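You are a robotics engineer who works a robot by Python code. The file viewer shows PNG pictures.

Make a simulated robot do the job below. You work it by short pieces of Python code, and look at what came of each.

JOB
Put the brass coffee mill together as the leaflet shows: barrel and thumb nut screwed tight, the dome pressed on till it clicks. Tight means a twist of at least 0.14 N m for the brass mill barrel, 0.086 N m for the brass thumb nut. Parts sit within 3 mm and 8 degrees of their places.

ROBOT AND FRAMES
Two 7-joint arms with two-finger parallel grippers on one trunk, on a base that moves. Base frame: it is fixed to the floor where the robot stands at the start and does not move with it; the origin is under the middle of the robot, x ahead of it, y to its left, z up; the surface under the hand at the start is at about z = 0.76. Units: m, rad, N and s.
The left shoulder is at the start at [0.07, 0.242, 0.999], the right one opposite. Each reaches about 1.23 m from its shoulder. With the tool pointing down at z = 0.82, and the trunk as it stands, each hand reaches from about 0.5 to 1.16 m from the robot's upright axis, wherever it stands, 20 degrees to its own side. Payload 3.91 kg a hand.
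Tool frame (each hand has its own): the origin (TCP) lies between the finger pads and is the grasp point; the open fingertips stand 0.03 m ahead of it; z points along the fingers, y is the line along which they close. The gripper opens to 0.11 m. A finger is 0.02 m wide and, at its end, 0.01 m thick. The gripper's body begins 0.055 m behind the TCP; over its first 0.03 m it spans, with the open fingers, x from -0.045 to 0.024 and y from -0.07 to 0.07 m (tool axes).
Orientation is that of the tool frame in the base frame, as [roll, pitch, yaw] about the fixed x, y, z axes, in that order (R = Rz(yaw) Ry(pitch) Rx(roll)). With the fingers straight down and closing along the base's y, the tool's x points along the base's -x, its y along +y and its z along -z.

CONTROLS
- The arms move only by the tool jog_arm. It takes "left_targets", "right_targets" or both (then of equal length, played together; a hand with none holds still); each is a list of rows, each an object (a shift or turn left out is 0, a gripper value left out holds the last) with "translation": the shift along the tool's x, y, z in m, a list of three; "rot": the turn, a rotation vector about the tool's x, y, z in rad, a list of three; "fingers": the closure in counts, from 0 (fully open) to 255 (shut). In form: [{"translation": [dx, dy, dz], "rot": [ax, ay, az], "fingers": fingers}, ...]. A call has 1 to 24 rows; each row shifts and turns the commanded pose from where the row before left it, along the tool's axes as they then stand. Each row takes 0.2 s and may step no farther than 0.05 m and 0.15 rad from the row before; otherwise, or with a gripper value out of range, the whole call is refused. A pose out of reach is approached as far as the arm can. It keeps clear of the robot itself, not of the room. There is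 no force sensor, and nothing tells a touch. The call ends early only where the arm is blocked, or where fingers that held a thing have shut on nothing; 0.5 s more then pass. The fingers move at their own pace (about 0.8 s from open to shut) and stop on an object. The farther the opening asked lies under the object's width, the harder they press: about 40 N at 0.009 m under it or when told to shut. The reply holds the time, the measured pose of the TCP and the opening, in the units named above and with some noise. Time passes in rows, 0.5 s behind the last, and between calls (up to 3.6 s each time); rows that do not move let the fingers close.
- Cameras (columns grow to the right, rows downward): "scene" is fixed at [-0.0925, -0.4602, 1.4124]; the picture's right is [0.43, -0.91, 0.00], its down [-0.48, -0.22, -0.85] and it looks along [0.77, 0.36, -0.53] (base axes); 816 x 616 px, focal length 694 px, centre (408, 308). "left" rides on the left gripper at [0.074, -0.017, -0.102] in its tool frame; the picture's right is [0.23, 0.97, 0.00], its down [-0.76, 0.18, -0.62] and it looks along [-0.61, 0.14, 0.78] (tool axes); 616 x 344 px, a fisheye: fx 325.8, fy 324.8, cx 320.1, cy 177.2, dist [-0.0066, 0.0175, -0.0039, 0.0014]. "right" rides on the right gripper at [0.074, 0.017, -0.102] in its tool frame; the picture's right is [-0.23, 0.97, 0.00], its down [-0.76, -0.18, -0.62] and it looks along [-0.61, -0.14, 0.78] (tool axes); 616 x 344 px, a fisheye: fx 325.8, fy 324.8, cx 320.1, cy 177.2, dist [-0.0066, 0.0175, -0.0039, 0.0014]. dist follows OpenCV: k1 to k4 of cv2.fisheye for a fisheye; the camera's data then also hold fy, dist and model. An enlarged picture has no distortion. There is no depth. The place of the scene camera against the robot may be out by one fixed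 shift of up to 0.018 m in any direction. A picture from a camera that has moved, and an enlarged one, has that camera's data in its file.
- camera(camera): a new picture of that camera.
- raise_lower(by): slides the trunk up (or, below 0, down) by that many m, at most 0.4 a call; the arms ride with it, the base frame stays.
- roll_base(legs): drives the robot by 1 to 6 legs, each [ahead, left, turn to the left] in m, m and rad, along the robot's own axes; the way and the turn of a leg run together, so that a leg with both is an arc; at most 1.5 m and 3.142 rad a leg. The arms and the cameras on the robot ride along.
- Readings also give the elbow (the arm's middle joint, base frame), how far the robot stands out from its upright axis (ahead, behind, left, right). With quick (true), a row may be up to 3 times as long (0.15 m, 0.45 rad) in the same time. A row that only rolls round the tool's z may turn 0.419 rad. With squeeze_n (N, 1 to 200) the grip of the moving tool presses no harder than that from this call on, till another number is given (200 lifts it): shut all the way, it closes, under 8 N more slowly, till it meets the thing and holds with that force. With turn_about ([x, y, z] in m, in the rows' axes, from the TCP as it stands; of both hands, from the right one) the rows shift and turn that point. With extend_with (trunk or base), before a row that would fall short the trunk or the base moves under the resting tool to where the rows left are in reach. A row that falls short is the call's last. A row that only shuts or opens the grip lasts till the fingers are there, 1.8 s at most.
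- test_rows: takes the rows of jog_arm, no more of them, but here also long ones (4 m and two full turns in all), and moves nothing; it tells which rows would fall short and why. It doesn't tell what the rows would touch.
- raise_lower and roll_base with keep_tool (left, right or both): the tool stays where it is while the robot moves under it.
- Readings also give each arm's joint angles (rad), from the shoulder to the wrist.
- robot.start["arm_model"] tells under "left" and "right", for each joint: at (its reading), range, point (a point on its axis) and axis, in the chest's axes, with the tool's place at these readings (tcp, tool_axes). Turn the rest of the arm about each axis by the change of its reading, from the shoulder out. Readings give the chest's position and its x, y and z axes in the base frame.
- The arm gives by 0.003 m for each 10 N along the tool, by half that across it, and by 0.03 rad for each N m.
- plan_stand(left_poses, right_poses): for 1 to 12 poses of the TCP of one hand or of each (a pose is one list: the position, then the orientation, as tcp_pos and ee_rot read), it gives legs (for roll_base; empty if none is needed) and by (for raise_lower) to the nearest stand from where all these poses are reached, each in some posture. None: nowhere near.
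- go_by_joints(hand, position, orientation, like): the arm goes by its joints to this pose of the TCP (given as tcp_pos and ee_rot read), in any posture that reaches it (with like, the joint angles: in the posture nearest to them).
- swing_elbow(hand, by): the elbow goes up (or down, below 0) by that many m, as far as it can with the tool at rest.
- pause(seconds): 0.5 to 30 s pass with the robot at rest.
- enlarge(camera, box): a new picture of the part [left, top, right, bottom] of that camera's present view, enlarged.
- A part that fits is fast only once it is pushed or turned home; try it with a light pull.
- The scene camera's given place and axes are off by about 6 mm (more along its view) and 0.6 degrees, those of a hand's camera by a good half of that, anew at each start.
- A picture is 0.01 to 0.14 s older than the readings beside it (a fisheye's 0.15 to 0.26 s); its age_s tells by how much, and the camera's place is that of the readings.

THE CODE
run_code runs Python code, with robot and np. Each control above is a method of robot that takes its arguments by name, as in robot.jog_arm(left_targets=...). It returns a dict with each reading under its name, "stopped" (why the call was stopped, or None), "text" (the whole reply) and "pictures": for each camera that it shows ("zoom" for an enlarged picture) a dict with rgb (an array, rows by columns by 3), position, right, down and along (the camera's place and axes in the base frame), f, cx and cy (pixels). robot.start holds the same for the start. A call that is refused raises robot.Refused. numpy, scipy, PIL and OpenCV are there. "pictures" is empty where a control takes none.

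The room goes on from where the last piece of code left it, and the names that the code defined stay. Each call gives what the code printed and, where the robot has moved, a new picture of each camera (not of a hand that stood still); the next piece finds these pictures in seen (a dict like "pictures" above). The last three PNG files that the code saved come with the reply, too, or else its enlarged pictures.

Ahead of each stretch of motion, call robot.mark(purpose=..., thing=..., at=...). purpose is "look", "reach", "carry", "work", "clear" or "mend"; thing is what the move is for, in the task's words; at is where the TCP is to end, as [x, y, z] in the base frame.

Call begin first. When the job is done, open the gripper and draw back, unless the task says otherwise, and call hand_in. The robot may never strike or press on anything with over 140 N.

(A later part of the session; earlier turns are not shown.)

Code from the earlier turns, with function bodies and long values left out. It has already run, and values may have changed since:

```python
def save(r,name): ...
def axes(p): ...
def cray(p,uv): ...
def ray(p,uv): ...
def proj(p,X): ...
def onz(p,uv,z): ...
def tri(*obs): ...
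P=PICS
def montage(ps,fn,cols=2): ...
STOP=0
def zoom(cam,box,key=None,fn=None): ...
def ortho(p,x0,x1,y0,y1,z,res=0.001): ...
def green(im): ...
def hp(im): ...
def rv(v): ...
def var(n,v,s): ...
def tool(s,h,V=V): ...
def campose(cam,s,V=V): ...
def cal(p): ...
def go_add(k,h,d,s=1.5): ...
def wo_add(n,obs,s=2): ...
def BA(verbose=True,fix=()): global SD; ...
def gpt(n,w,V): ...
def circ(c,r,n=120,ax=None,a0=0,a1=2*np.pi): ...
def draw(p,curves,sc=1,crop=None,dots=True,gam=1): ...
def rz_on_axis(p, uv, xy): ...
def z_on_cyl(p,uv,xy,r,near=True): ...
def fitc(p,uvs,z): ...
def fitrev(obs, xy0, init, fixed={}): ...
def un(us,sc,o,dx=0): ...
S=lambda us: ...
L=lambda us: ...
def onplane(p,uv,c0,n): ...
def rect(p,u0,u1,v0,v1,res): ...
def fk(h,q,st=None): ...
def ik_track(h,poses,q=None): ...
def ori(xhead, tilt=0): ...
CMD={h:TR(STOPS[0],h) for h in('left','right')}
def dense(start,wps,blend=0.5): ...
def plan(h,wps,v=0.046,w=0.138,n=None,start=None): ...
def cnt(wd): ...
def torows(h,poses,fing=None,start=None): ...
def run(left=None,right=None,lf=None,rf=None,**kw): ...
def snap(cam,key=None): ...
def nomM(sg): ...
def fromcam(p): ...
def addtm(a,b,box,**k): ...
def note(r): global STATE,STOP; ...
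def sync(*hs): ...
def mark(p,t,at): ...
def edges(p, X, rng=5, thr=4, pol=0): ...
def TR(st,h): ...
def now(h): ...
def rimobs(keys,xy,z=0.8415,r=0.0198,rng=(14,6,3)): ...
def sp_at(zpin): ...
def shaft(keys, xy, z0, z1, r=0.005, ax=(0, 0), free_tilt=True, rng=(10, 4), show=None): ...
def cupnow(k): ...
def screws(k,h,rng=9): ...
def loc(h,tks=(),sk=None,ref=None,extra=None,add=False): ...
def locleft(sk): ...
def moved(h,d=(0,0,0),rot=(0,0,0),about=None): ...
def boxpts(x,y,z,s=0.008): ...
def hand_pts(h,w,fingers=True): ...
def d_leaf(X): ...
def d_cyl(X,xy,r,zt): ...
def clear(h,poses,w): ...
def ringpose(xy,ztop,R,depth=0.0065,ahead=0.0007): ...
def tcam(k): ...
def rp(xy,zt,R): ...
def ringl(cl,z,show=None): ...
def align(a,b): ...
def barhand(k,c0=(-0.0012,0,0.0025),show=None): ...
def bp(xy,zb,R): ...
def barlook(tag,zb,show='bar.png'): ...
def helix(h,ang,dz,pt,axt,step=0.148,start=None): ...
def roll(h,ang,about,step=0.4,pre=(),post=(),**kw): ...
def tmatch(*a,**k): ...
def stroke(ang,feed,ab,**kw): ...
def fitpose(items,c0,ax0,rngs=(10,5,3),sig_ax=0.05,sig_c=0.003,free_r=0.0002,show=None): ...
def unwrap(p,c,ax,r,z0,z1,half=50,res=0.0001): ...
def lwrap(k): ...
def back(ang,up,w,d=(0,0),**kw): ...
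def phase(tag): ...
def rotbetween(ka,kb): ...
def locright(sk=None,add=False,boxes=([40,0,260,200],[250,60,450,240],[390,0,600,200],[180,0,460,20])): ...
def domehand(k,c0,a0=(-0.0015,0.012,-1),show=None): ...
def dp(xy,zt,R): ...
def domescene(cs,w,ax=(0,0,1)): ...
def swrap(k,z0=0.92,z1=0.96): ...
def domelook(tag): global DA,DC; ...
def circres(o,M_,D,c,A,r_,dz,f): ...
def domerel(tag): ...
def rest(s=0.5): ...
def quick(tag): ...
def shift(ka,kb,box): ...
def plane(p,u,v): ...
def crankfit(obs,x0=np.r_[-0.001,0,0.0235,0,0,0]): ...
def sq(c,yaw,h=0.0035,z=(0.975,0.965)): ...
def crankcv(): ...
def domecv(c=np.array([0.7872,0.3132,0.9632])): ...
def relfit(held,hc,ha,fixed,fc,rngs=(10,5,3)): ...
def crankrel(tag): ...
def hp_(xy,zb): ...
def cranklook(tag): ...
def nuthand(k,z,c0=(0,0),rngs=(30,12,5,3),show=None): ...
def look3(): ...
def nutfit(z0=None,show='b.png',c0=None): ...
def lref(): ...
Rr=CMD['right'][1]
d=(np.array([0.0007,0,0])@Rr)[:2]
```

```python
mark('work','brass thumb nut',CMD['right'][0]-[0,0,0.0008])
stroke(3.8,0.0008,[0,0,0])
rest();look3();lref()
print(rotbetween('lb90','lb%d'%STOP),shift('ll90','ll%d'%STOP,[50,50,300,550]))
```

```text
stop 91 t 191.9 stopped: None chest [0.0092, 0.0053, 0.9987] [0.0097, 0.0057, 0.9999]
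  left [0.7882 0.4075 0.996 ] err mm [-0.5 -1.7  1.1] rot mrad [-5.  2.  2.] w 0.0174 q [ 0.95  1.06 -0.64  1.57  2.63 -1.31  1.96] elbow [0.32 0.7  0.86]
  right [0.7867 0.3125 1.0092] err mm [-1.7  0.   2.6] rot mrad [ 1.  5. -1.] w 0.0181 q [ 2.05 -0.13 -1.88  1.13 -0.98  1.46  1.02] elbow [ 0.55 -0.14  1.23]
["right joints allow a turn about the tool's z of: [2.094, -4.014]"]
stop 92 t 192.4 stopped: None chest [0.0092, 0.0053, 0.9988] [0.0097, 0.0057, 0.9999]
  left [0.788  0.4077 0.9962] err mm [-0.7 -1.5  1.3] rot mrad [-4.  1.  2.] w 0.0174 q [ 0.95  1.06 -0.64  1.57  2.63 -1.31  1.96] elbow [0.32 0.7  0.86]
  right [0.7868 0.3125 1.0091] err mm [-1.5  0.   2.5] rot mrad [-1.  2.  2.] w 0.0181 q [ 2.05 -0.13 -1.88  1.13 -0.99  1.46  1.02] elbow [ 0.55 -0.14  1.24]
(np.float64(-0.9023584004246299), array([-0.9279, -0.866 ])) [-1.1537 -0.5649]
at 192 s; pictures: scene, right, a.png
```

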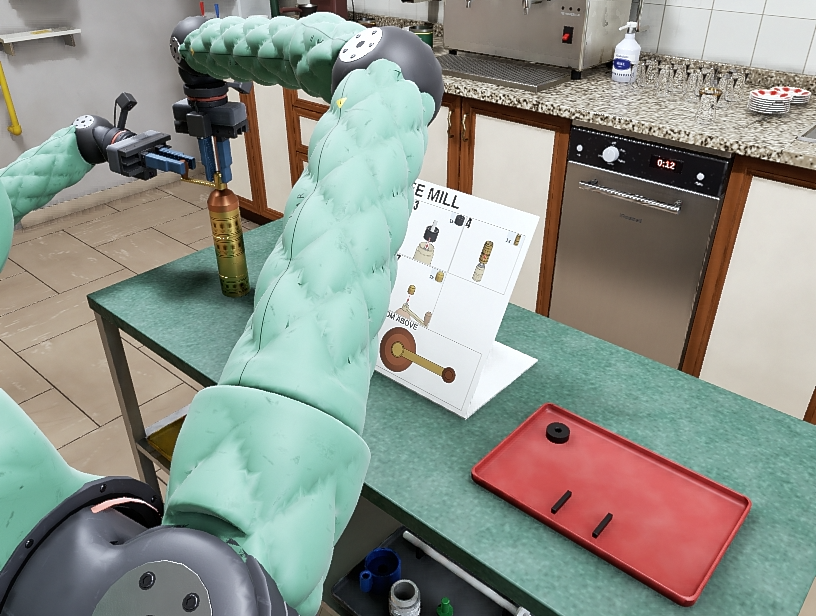

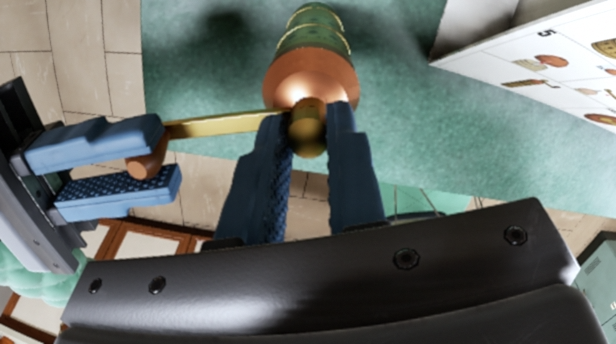

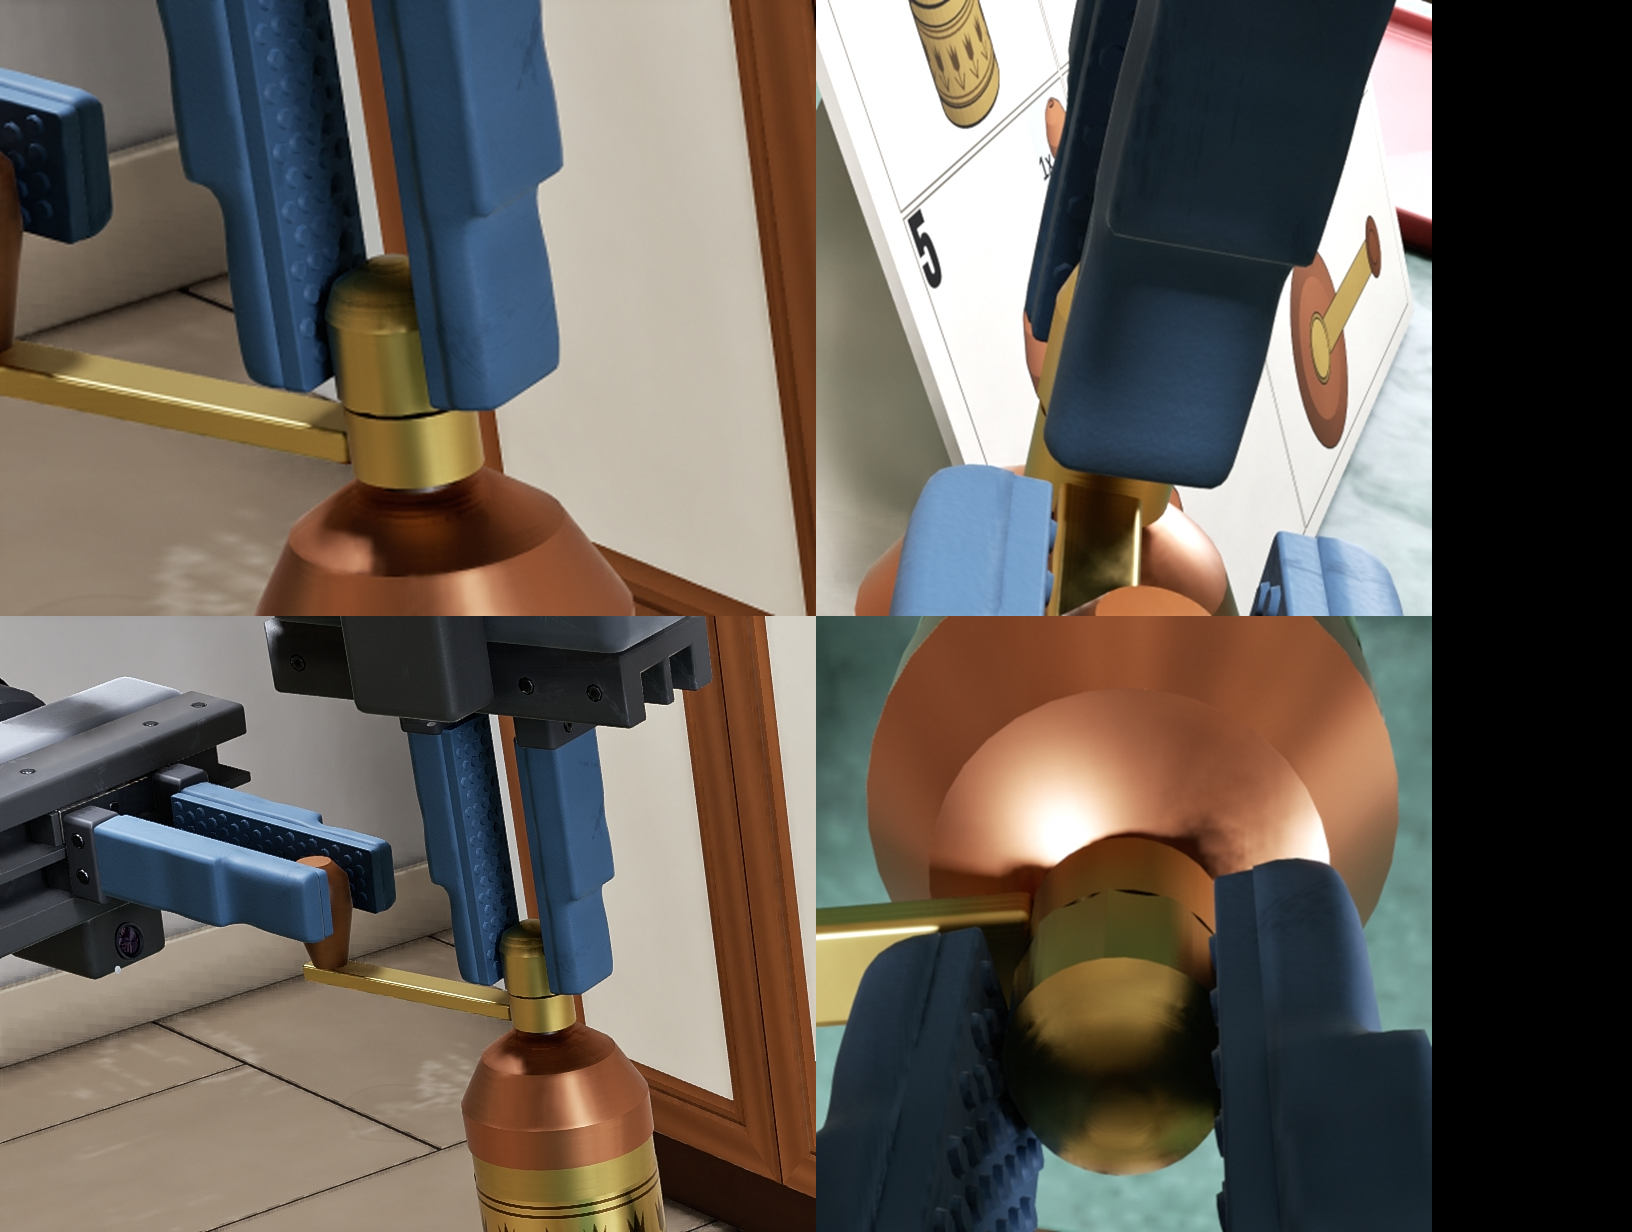

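```python
mark('work','brass thumb nut',CMD['right'][0])
roll('right',0.7,[0,0,0],step=0.18)
rest();look3();lref()
print(rotbetween('lb90','lb%d'%STOP),shift('ll90','ll%d'%STOP,[50,50,300,550]))
montage([draw(P[k],[],2,[170,180,440,570],gam=0.6) for k in('rn90','rn92','rn%d'%STOP)],'b.png',3)
```

```text
stop 93 t 193.6 stopped: None chest [0.0094, 0.0055, 0.9987] [0.0099, 0.0059, 0.9999]
  left [0.7881 0.4078 0.9961] err mm [-0.6 -1.4  1.2] rot mrad [-4.  1.  2.] w 0.0174 q [ 0.95  1.06 -0.64  1.57  2.63 -1.31  1.96] elbow [0.32 0.7  0.86]
  right [0.7861 0.313  1.0091] err mm [-2.2  0.5  2.5] rot mrad [3. 1. 4.] w 0.0181 q [ 2.1  -0.14 -1.96  1.14 -0.9   1.42  1.68] elbow [ 0.53 -0.13  1.26]
["right joints allow a turn about the tool's z of: [1.396, -4.712]"]
stop 94 t 194.1 stopped: None chest [0.0095, 0.0054, 0.9988] [0.01, 0.0058, 0.9999]
  left [0.7881 0.4076 0.9962] err mm [-0.6 -1.6  1.3] rot mrad [-4.  1.  2.] w 0.0174 q [ 0.95  1.06 -0.64  1.57  2.63 -1.31  1.96] elbow [0.32 0.7  0.86]
  right [0.7861 0.3127 1.0092] err mm [-2.2  0.2  2.6] rot mrad [3. 1. 6.] w 0.0181 q [ 2.1  -0.14 -1.96  1.14 -0.9   1.42  1.68] elbow [ 0.53 -0.13  1.26]
(np.float64(-0.3111687345803138), array([-0.3603, -0.2792])) [-0.3134  0.5243]
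at 194 s; pictures: scene, right, a.png, b.png
```

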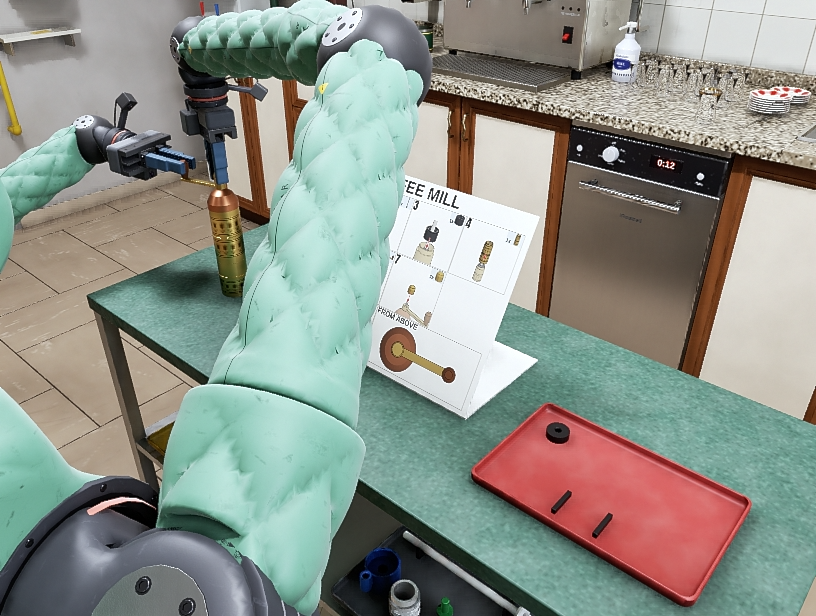

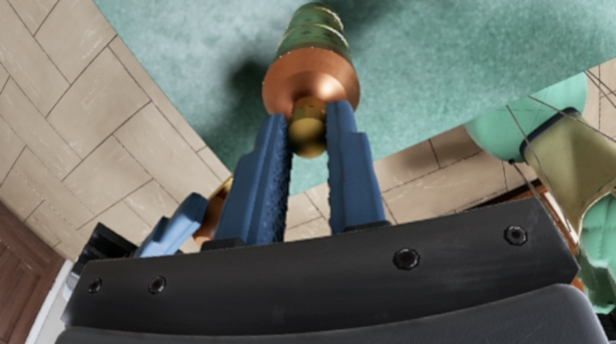

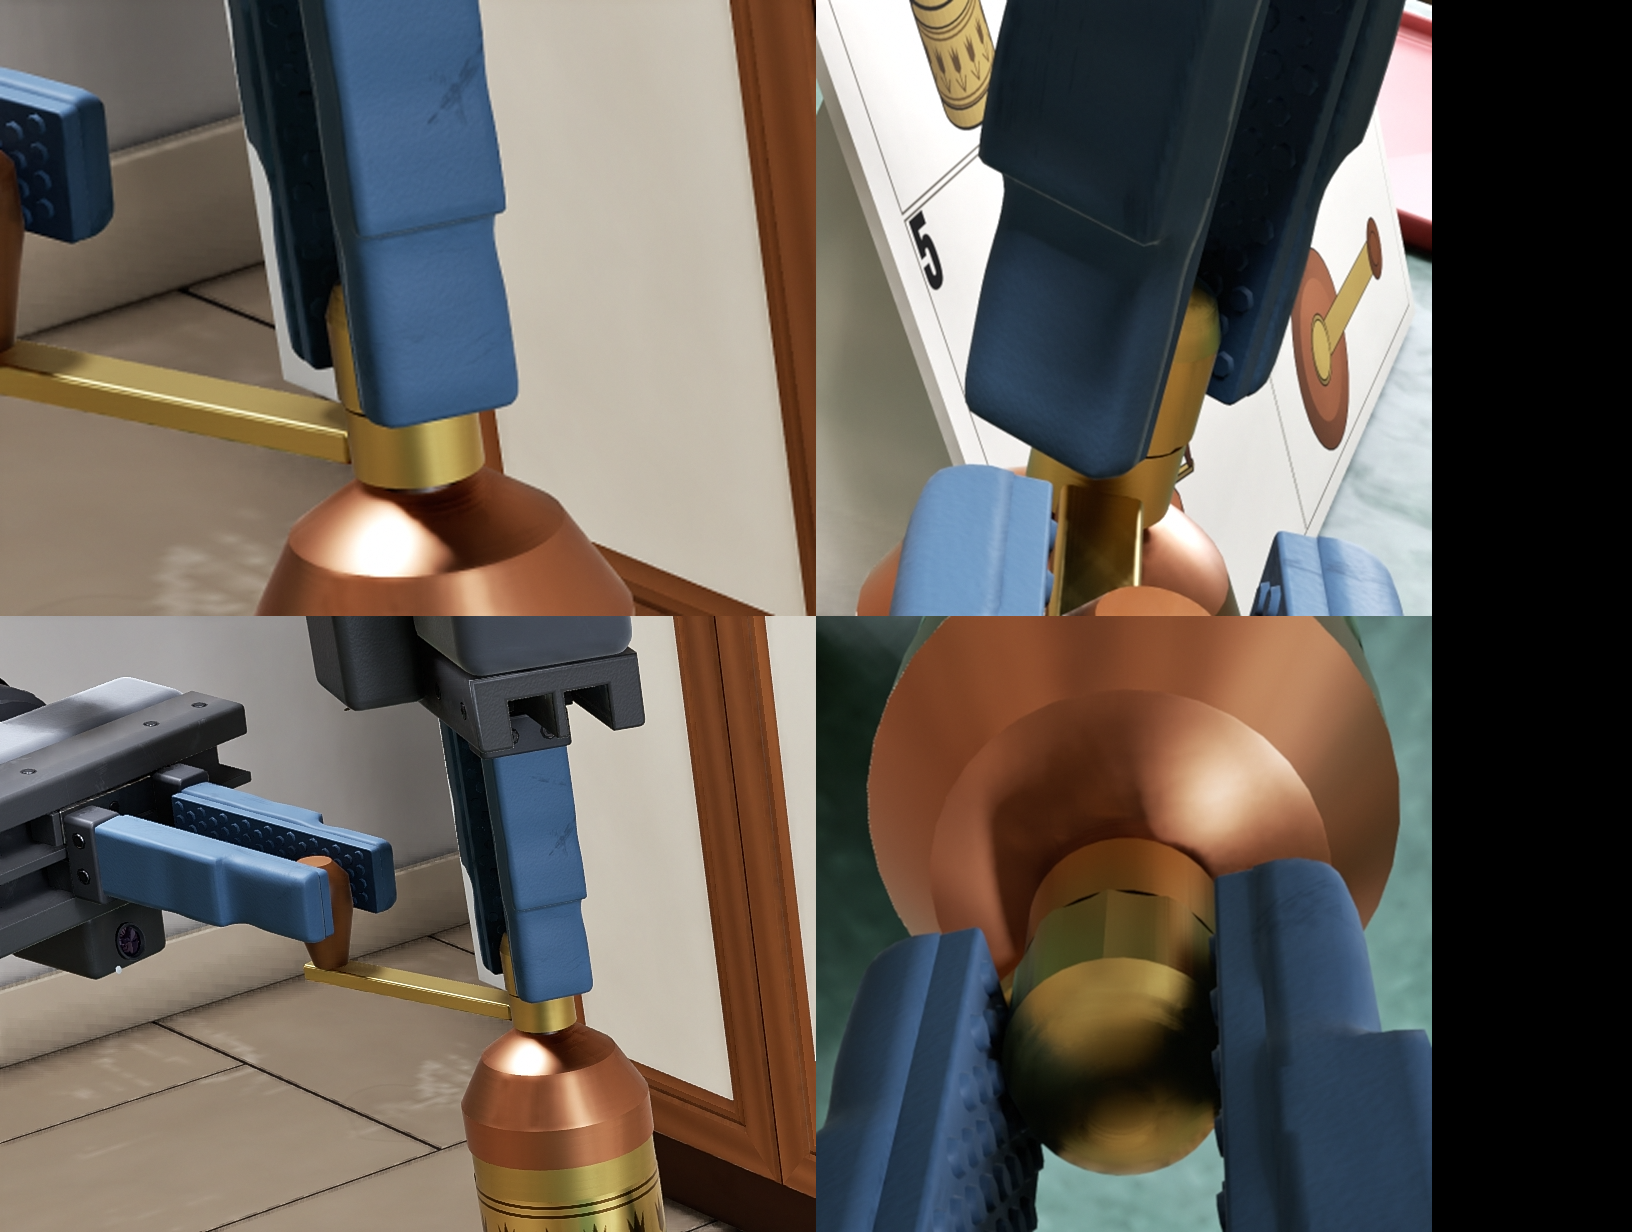

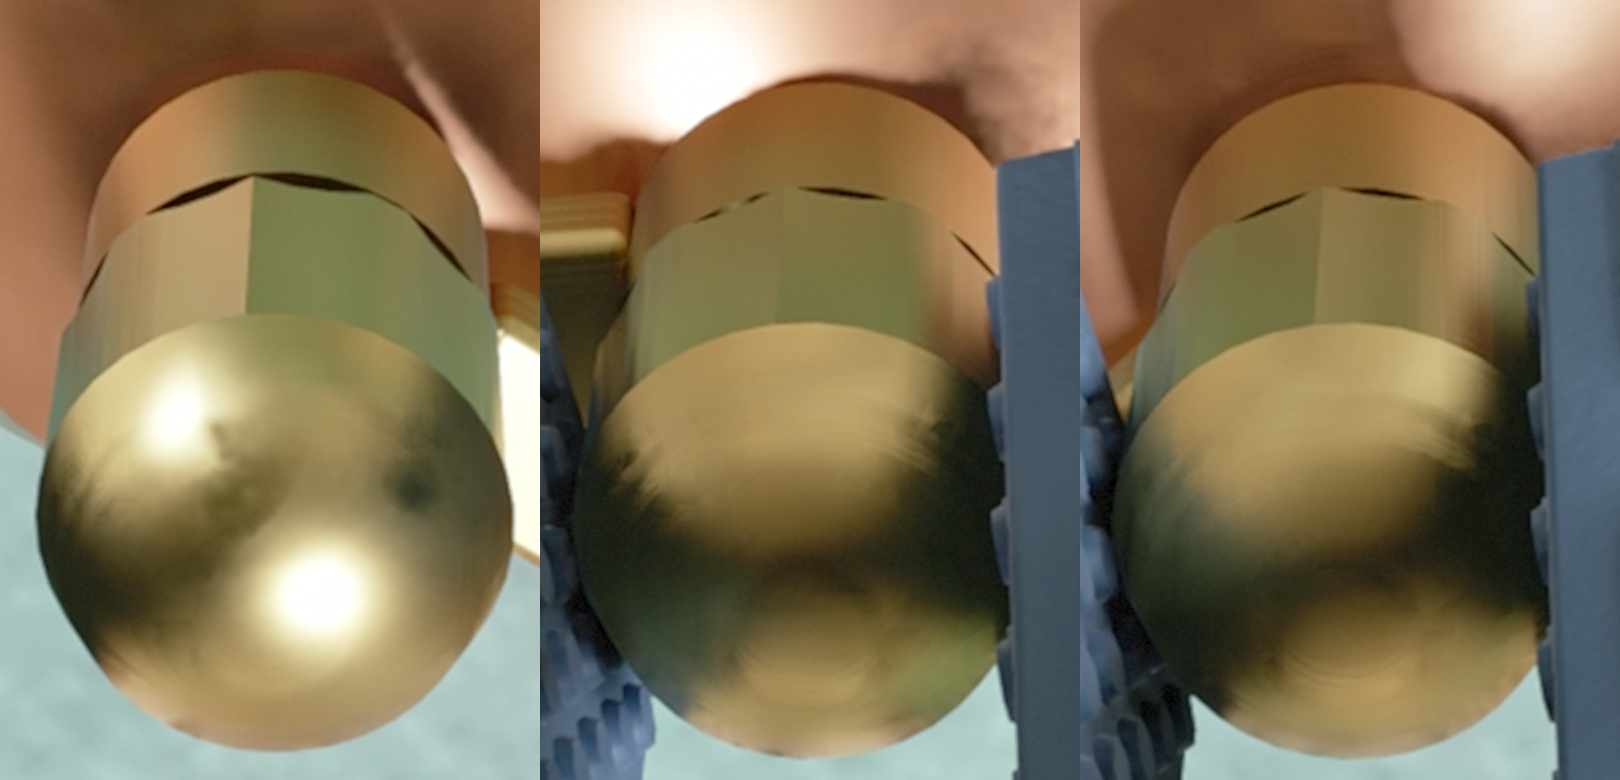

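```python
zoom('scene',[150,140,330,310],'sm94')
montage([draw(P[k],[],2,[260,100,480,600]) for k in('sm70','sm94')],'a.png')
montage([draw(P[k],[],3,[310,330,510,510]) for k in('sn90','sn92','sn94')]+[draw(P[k],[],3,[200,360,400,540]) for k in('ln88','ln90','ln94')],'b.png',3)
for k in (92,94): print(k,'left hand shift in scene px',shift('sl90','sl%d'%k,[50,50,500,450]),'knob',shift('sn90','sn%d'%k,[0,50,130,420]))
```

```text
92 left hand shift in scene px [0.3238 0.1528] knob [-0.0151  0.3189]
94 left hand shift in scene px [1.2516 0.2118] knob [ 1.4269 -0.0289]
at 194 s; pictures: a.png, b.png
```

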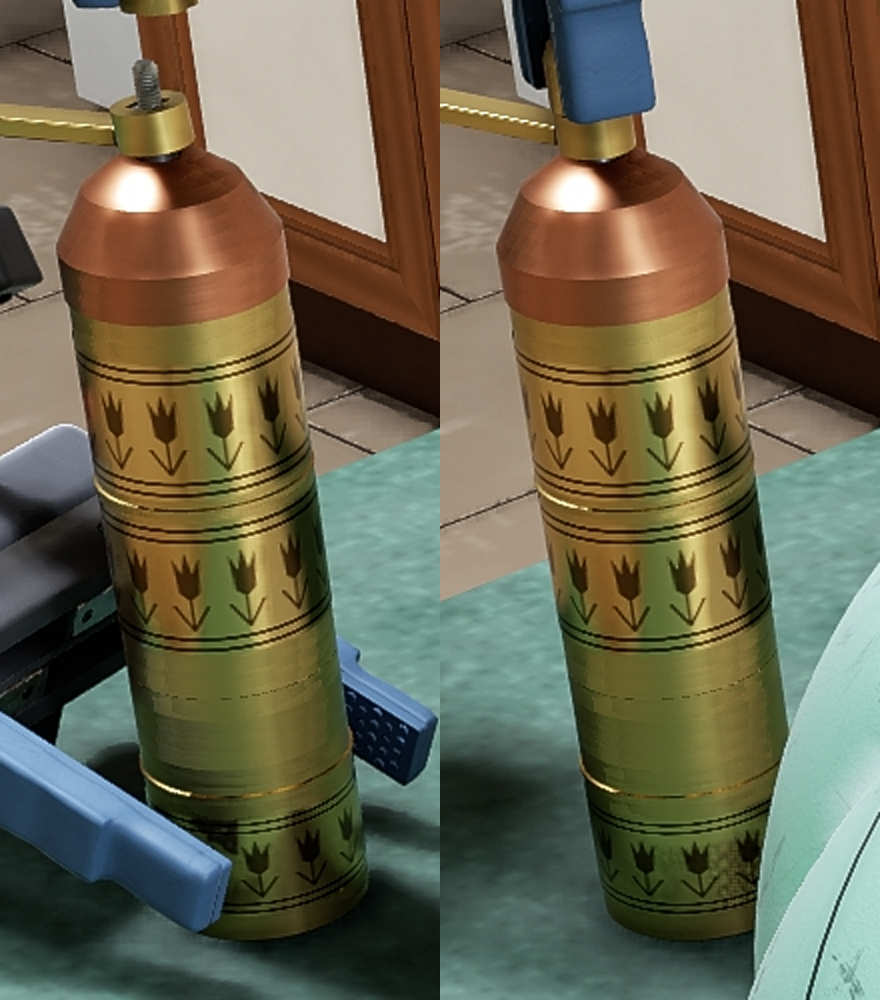

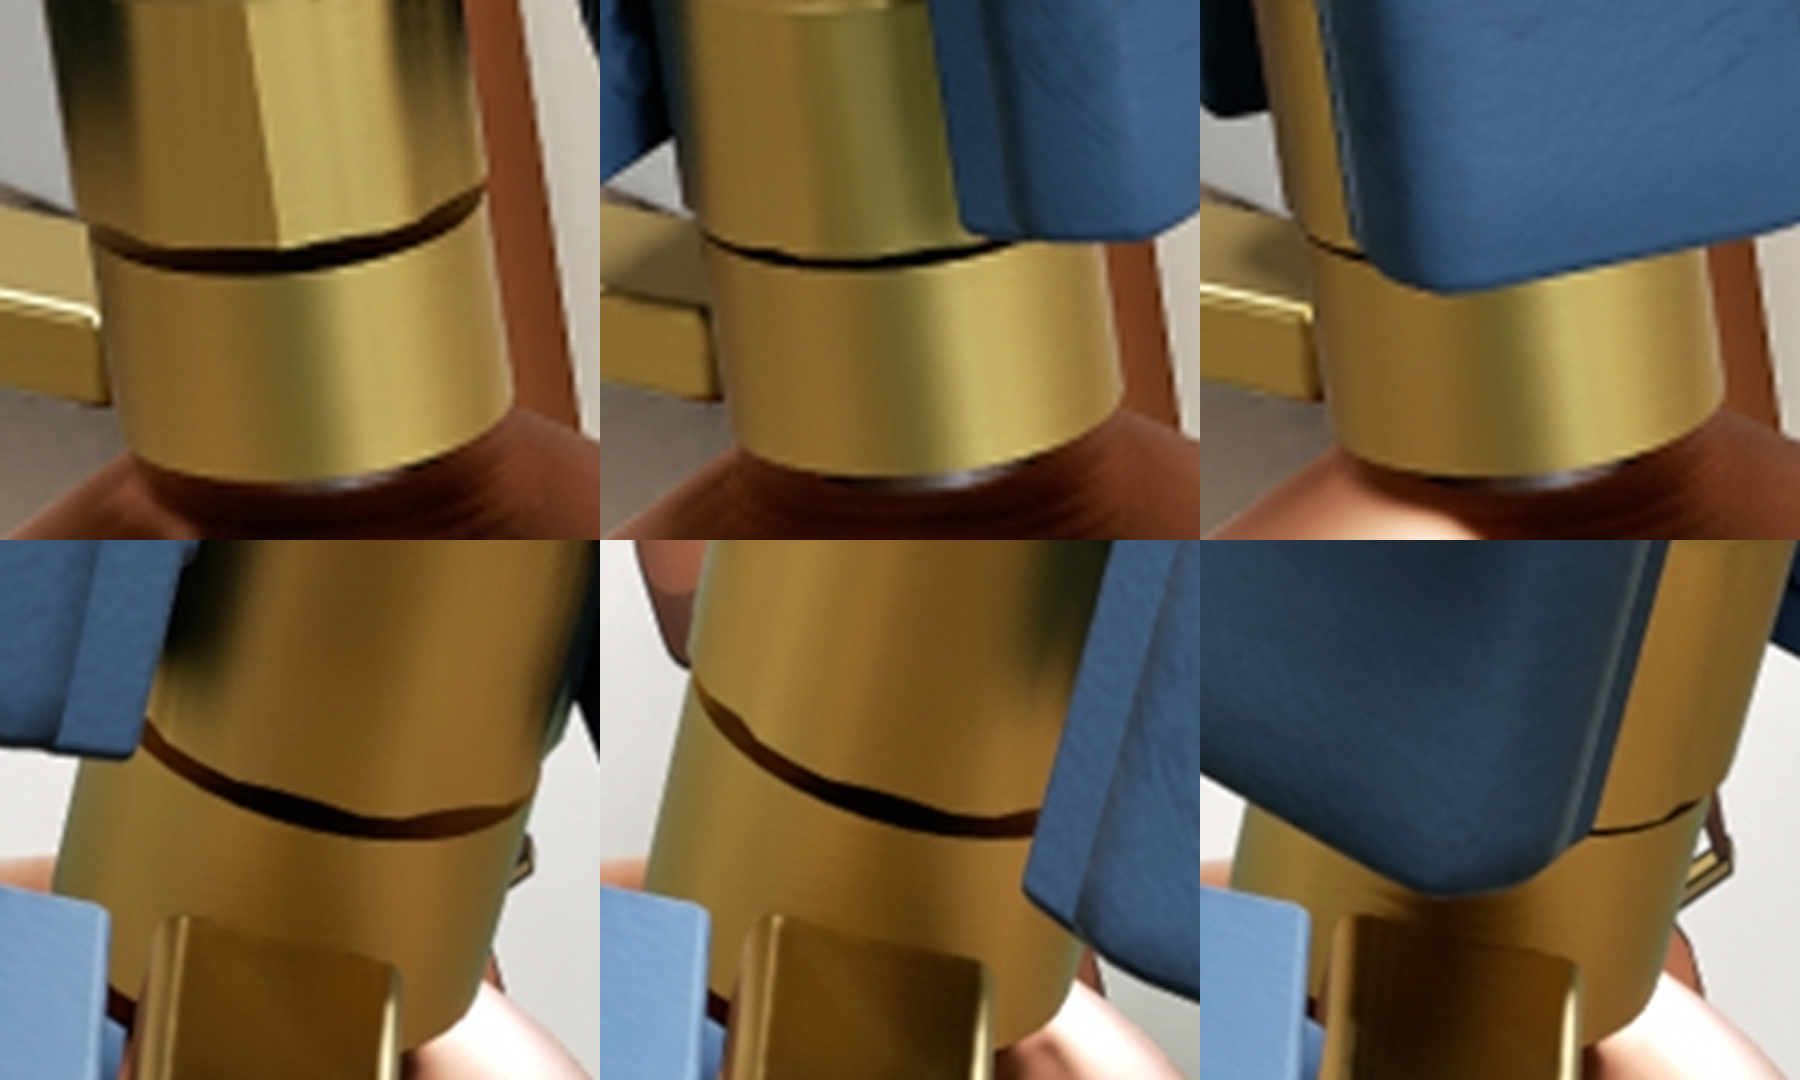

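```python
mark('work','brass thumb nut',CMD['right'][0])
roll('right',1.1,[0,0,0],step=0.28)
rest();look3();lref()
print(rotbetween('lb90','lb%d'%STOP),shift('ll90','ll%d'%STOP,[50,50,300,550]))
montage([draw(P[k],[],2,[170,180,440,570],gam=0.6) for k in('rn92','rn94','rn%d'%STOP)],'b.png',3)
```

```text
stop 95 t 195.3 stopped: None chest [0.0092, 0.0056, 0.9984] [0.0097, 0.006, 0.9999]
  left [0.7881 0.4076 0.9961] err mm [-0.6 -1.6  1.2] rot mrad [-4.  1.  2.] w 0.0174 q [ 0.95  1.06 -0.64  1.57  2.63 -1.31  1.96] elbow [0.32 0.7  0.86]
  right [0.7869 0.3128 1.008 ] err mm [-1.4  0.3  1.4] rot mrad [2. 1. 4.] w 0.0181 q [ 2.2  -0.2  -2.13  1.13 -0.7   1.33  2.7 ] elbow [ 0.51 -0.11  1.29]
["right joints allow a turn about the tool's z of: [0.349, -5.76]"]
stop 96 t 195.8 stopped: None chest [0.0093, 0.0056, 0.9985] [0.0098, 0.006, 0.9999]
  left [0.788  0.408  0.9963] err mm [-0.7 -1.2  1.4] rot mrad [-3.  2.  0.] w 0.0174 q [ 0.95  1.06 -0.64  1.57  2.63 -1.31  1.96] elbow [0.32 0.7  0.86]
  right [0.7865 0.3137 1.0083] err mm [-1.8  1.2  1.7] rot mrad [1. 1. 6.] w 0.0181 q [ 2.2  -0.2  -2.13  1.13 -0.7   1.33  2.7 ] elbow [ 0.5  -0.11  1.29]
(np.float64(-0.9171102932594155), array([-0.9963, -0.8607])) [-1.1417 -0.6162]
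at 196 s; pictures: scene, right, a.png, b.png
```

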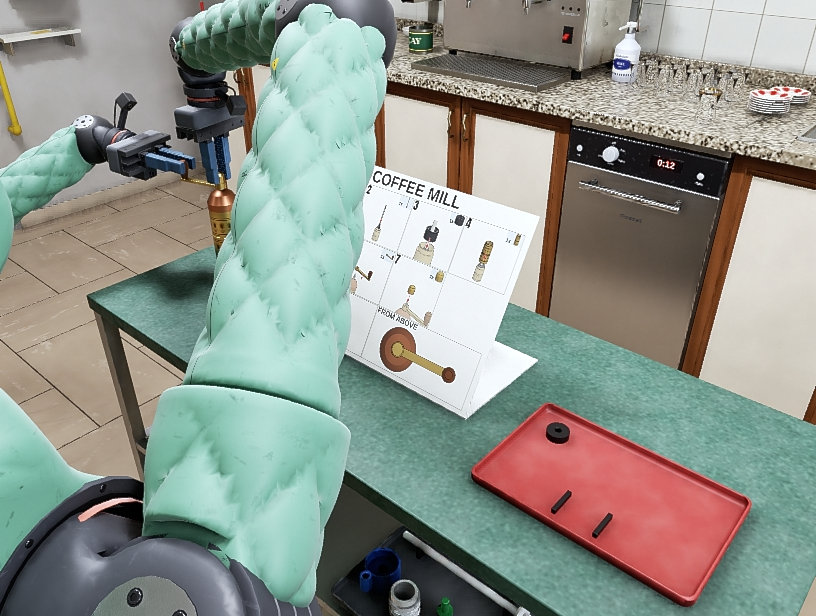

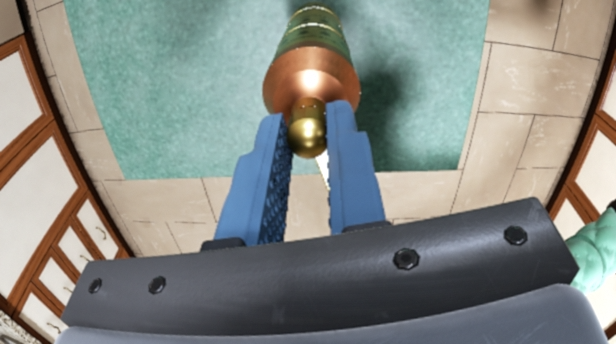

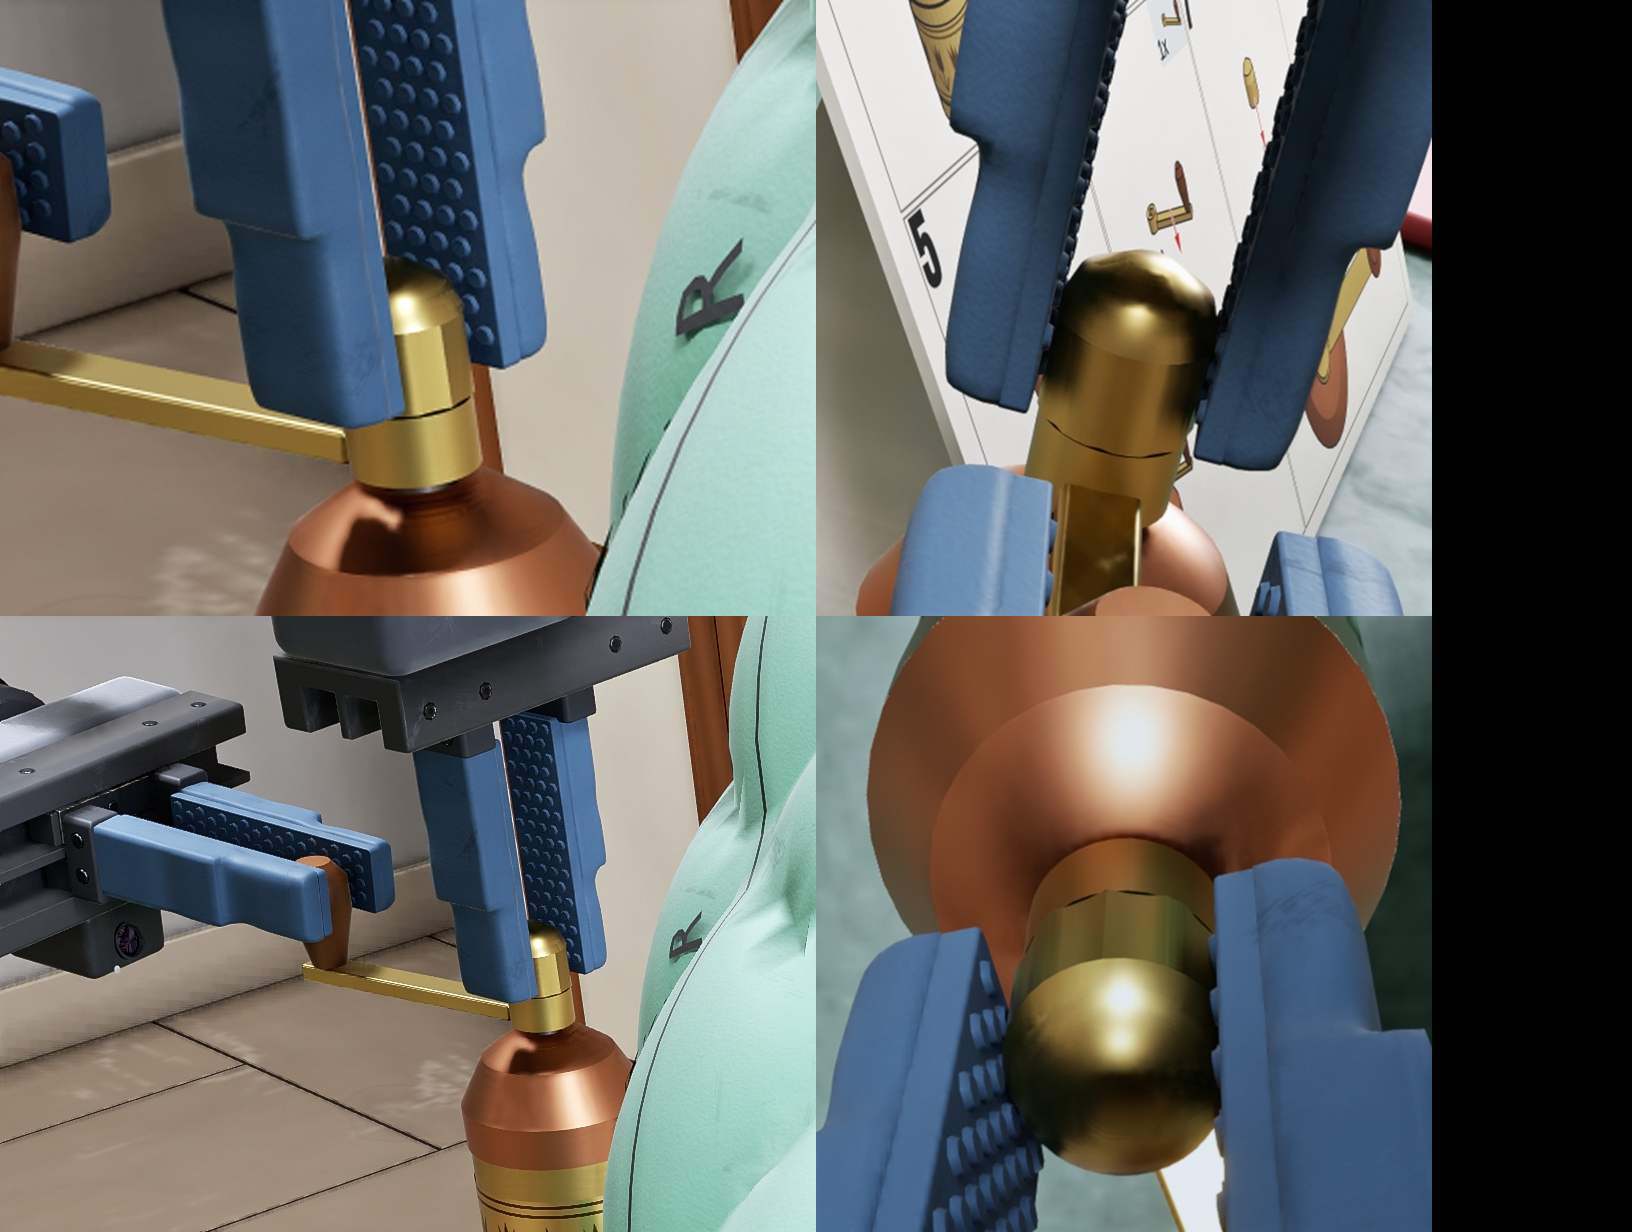

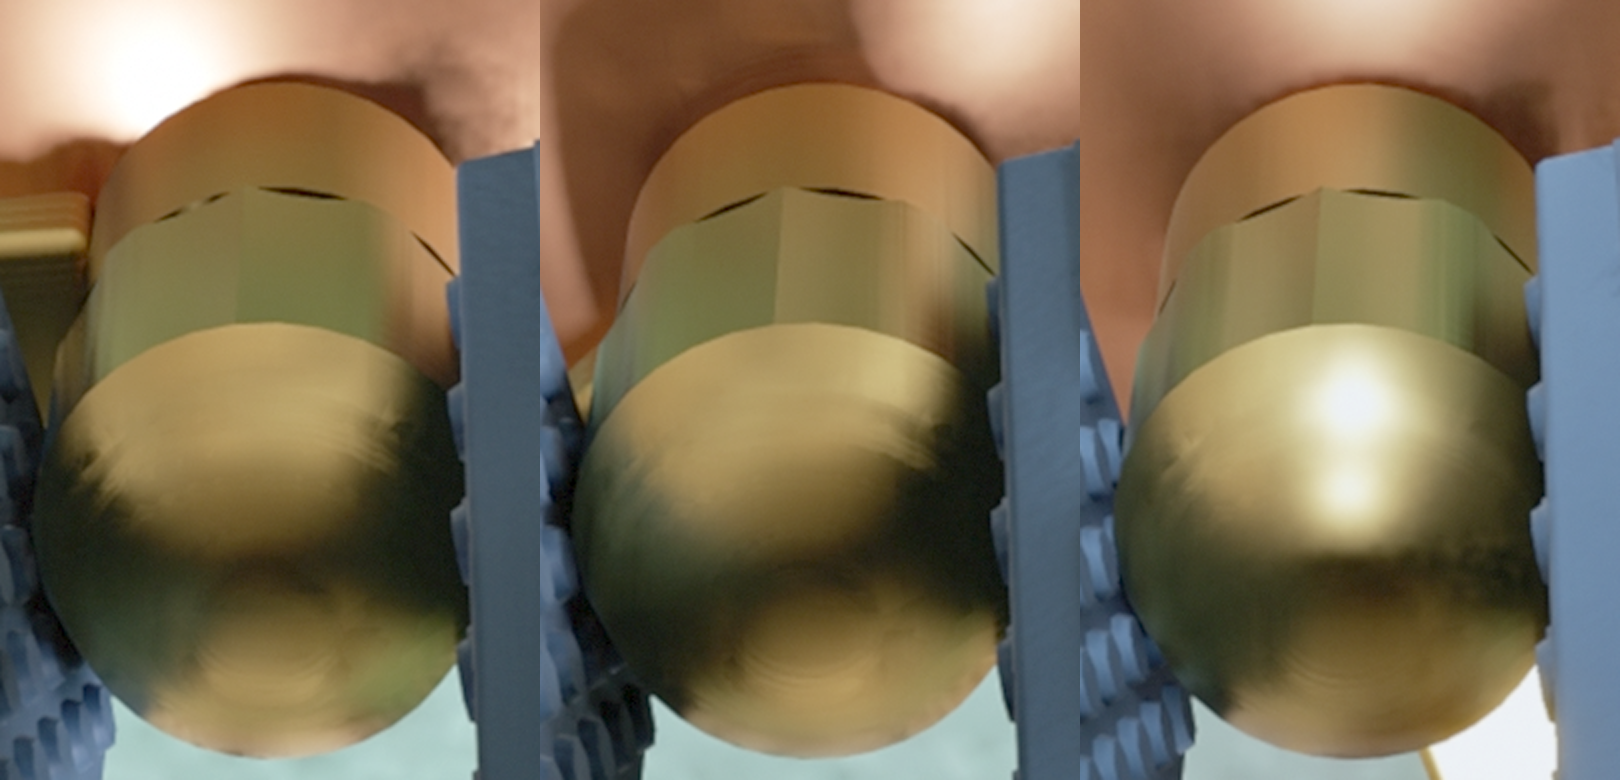

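```python
mark('work','brass thumb nut',CMD['right'][0])
back(5.2,0.0,0.029)
rest();look3();lref()
print(rotbetween('lb90','lb%d'%STOP),shift('ll90','ll%d'%STOP,[50,50,300,550]))
montage([draw(P[k],[],2,[300,220,520,510]) for k in('sn86','sn90','sn%d'%STOP)],'b.png',3)
```

```text
stop 97 t 199.8 stopped: None chest [0.0096, 0.0052, 0.9982] [0.0101, 0.0056, 0.9999]
  left [0.788  0.4076 0.9962] err mm [-0.7 -1.6  1.3] rot mrad [-4.  1.  2.] w 0.0174 q [ 0.95  1.06 -0.64  1.57  2.63 -1.31  1.96] elbow [0.32 0.7  0.86]
  right [0.7873 0.3126 1.007 ] err mm [-1.1  0.1  0.4] rot mrad [-0.  5.  4.] w 0.0291 q [ 1.85 -0.1  -1.56  1.13 -1.31  1.66 -2.3 ] elbow [ 0.58 -0.15  1.15]
["right joints allow a turn about the tool's z of: [5.585, -0.698]"]
stop 98 t 200.3 stopped: None chest [0.0096, 0.0052, 0.9982] [0.0101, 0.0057, 0.9999]
  left [0.788  0.4077 0.9962] err mm [-0.7 -1.5  1.3] rot mrad [-4.  1.  2.] w 0.0174 q [ 0.95  1.06 -0.64  1.57  2.63 -1.31  1.96] elbow [0.32 0.7  0.86]
  right [0.7872 0.3124 1.0077] err mm [-1.2 -0.1  1.2] rot mrad [0. 2. 1.] w 0.0291 q [ 1.85 -0.1  -1.56  1.13 -1.31  1.66 -2.29] elbow [ 0.58 -0.15  1.15]
(np.float64(-0.3074107014802152), array([-0.3564, -0.2558])) [-0.3896 -0.2408]
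at 200 s; pictures: scene, right, a.png, b.png
```

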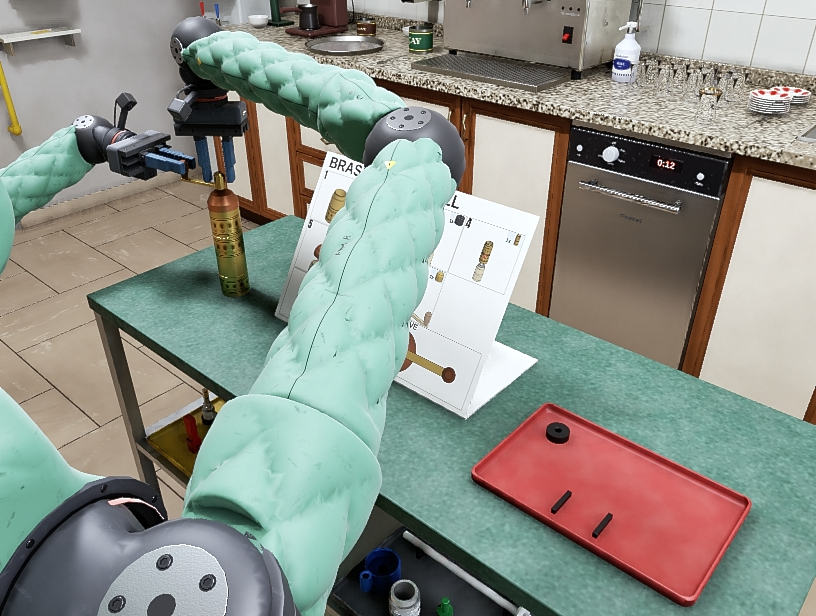

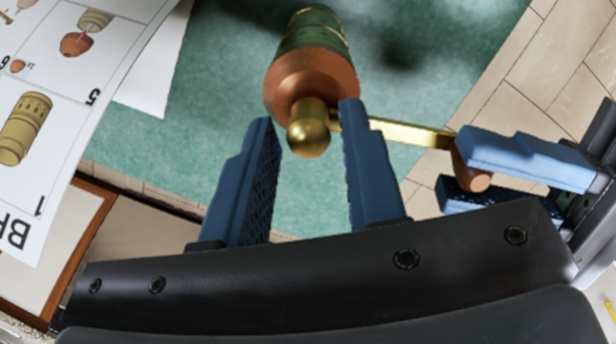

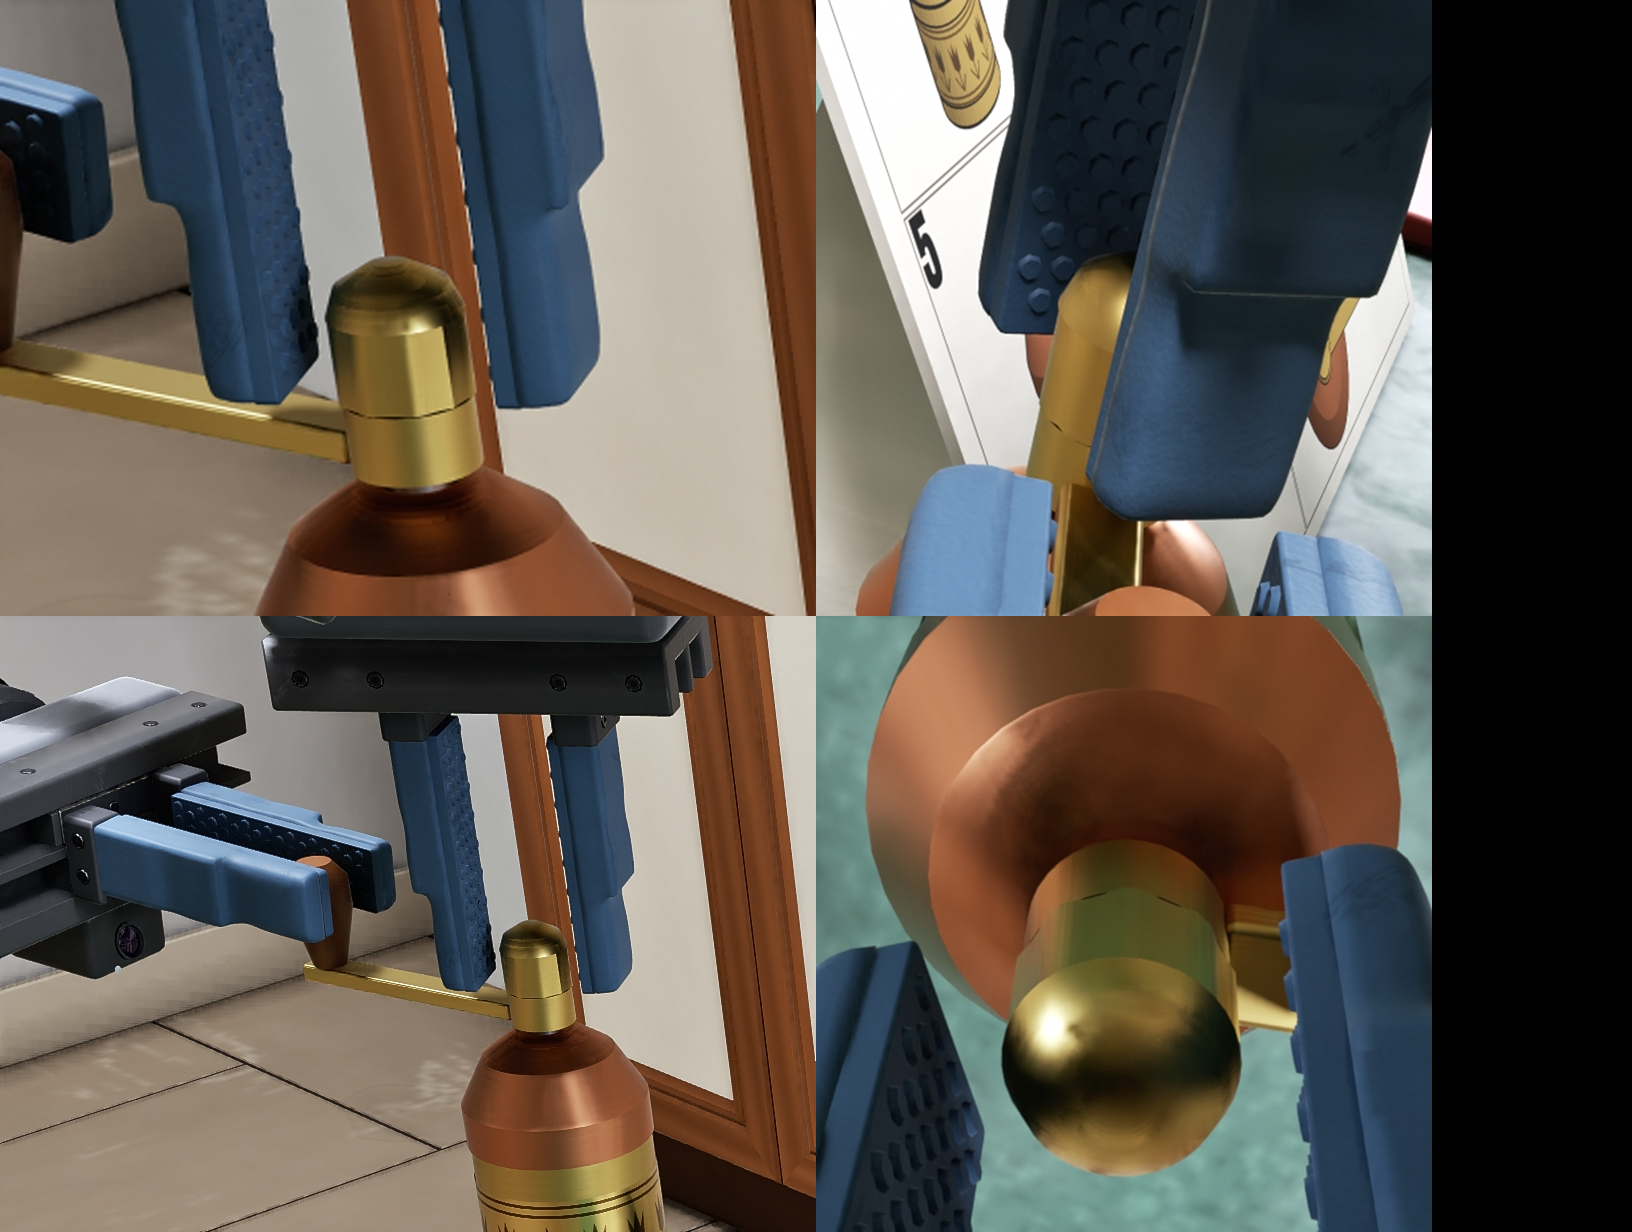

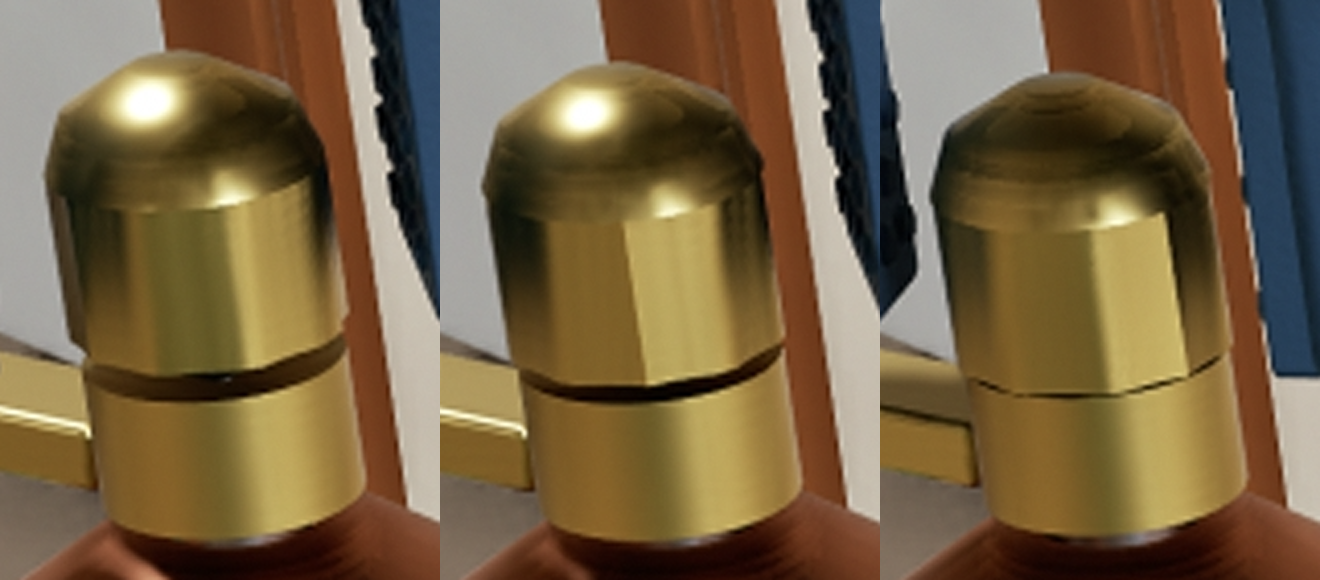

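```python
mark('work','brass thumb nut',CMD['right'][0]-[0,0,0.0003])
stroke(2.0,0.0003,[0,0,0],step=0.3)
rest();look3();lref()
print(rotbetween('lb98','lb%d'%STOP),shift('ll98','ll%d'%STOP,[50,50,300,550]))
montage([draw(P[k],[],2,[170,180,440,570],gam=0.6) for k in('rn98','rn%d'%STOP)],'b.png',2)
```

```text
stop 99 t 203.3 stopped: None chest [0.0095, 0.0053, 0.9992] [0.01, 0.0057, 0.9999]
  left [0.788  0.4086 0.9959] err mm [-0.7 -0.6  1. ] rot mrad [-5.  1.  2.] w 0.0174 q [ 0.95  1.06 -0.64  1.57  2.63 -1.31  1.96] elbow [0.32 0.7  0.86]
  right [0.7871 0.3135 1.006 ] err mm [-1.2  1.  -0.3] rot mrad [-6.  2.  5.] w 0.0175 q [ 1.95 -0.11 -1.71  1.13 -1.16  1.57 -0.33] elbow [ 0.57 -0.15  1.19]
["right joints allow a turn about the tool's z of: [3.491, -2.618]"]
stop 100 t 203.8 stopped: None chest [0.0095, 0.0053, 0.9992] [0.01, 0.0057, 0.9999]
  left [0.788  0.4086 0.996 ] err mm [-0.7 -0.6  1.1] rot mrad [-5.  1.  2.] w 0.0174 q [ 0.95  1.06 -0.64  1.57  2.63 -1.31  1.96] elbow [0.32 0.7  0.86]
  right [0.7871 0.3134 1.006 ] err mm [-1.2  0.9 -0.3] rot mrad [-5.  2.  5.] w 0.0175 q [ 1.95 -0.11 -1.71  1.13 -1.16  1.57 -0.33] elbow [ 0.57 -0.15  1.19]
(np.float64(0.6828536682494946), array([0.5524, 0.8026])) [ 0.7646 -0.2064]
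at 204 s; pictures: scene, right, a.png, b.png
```

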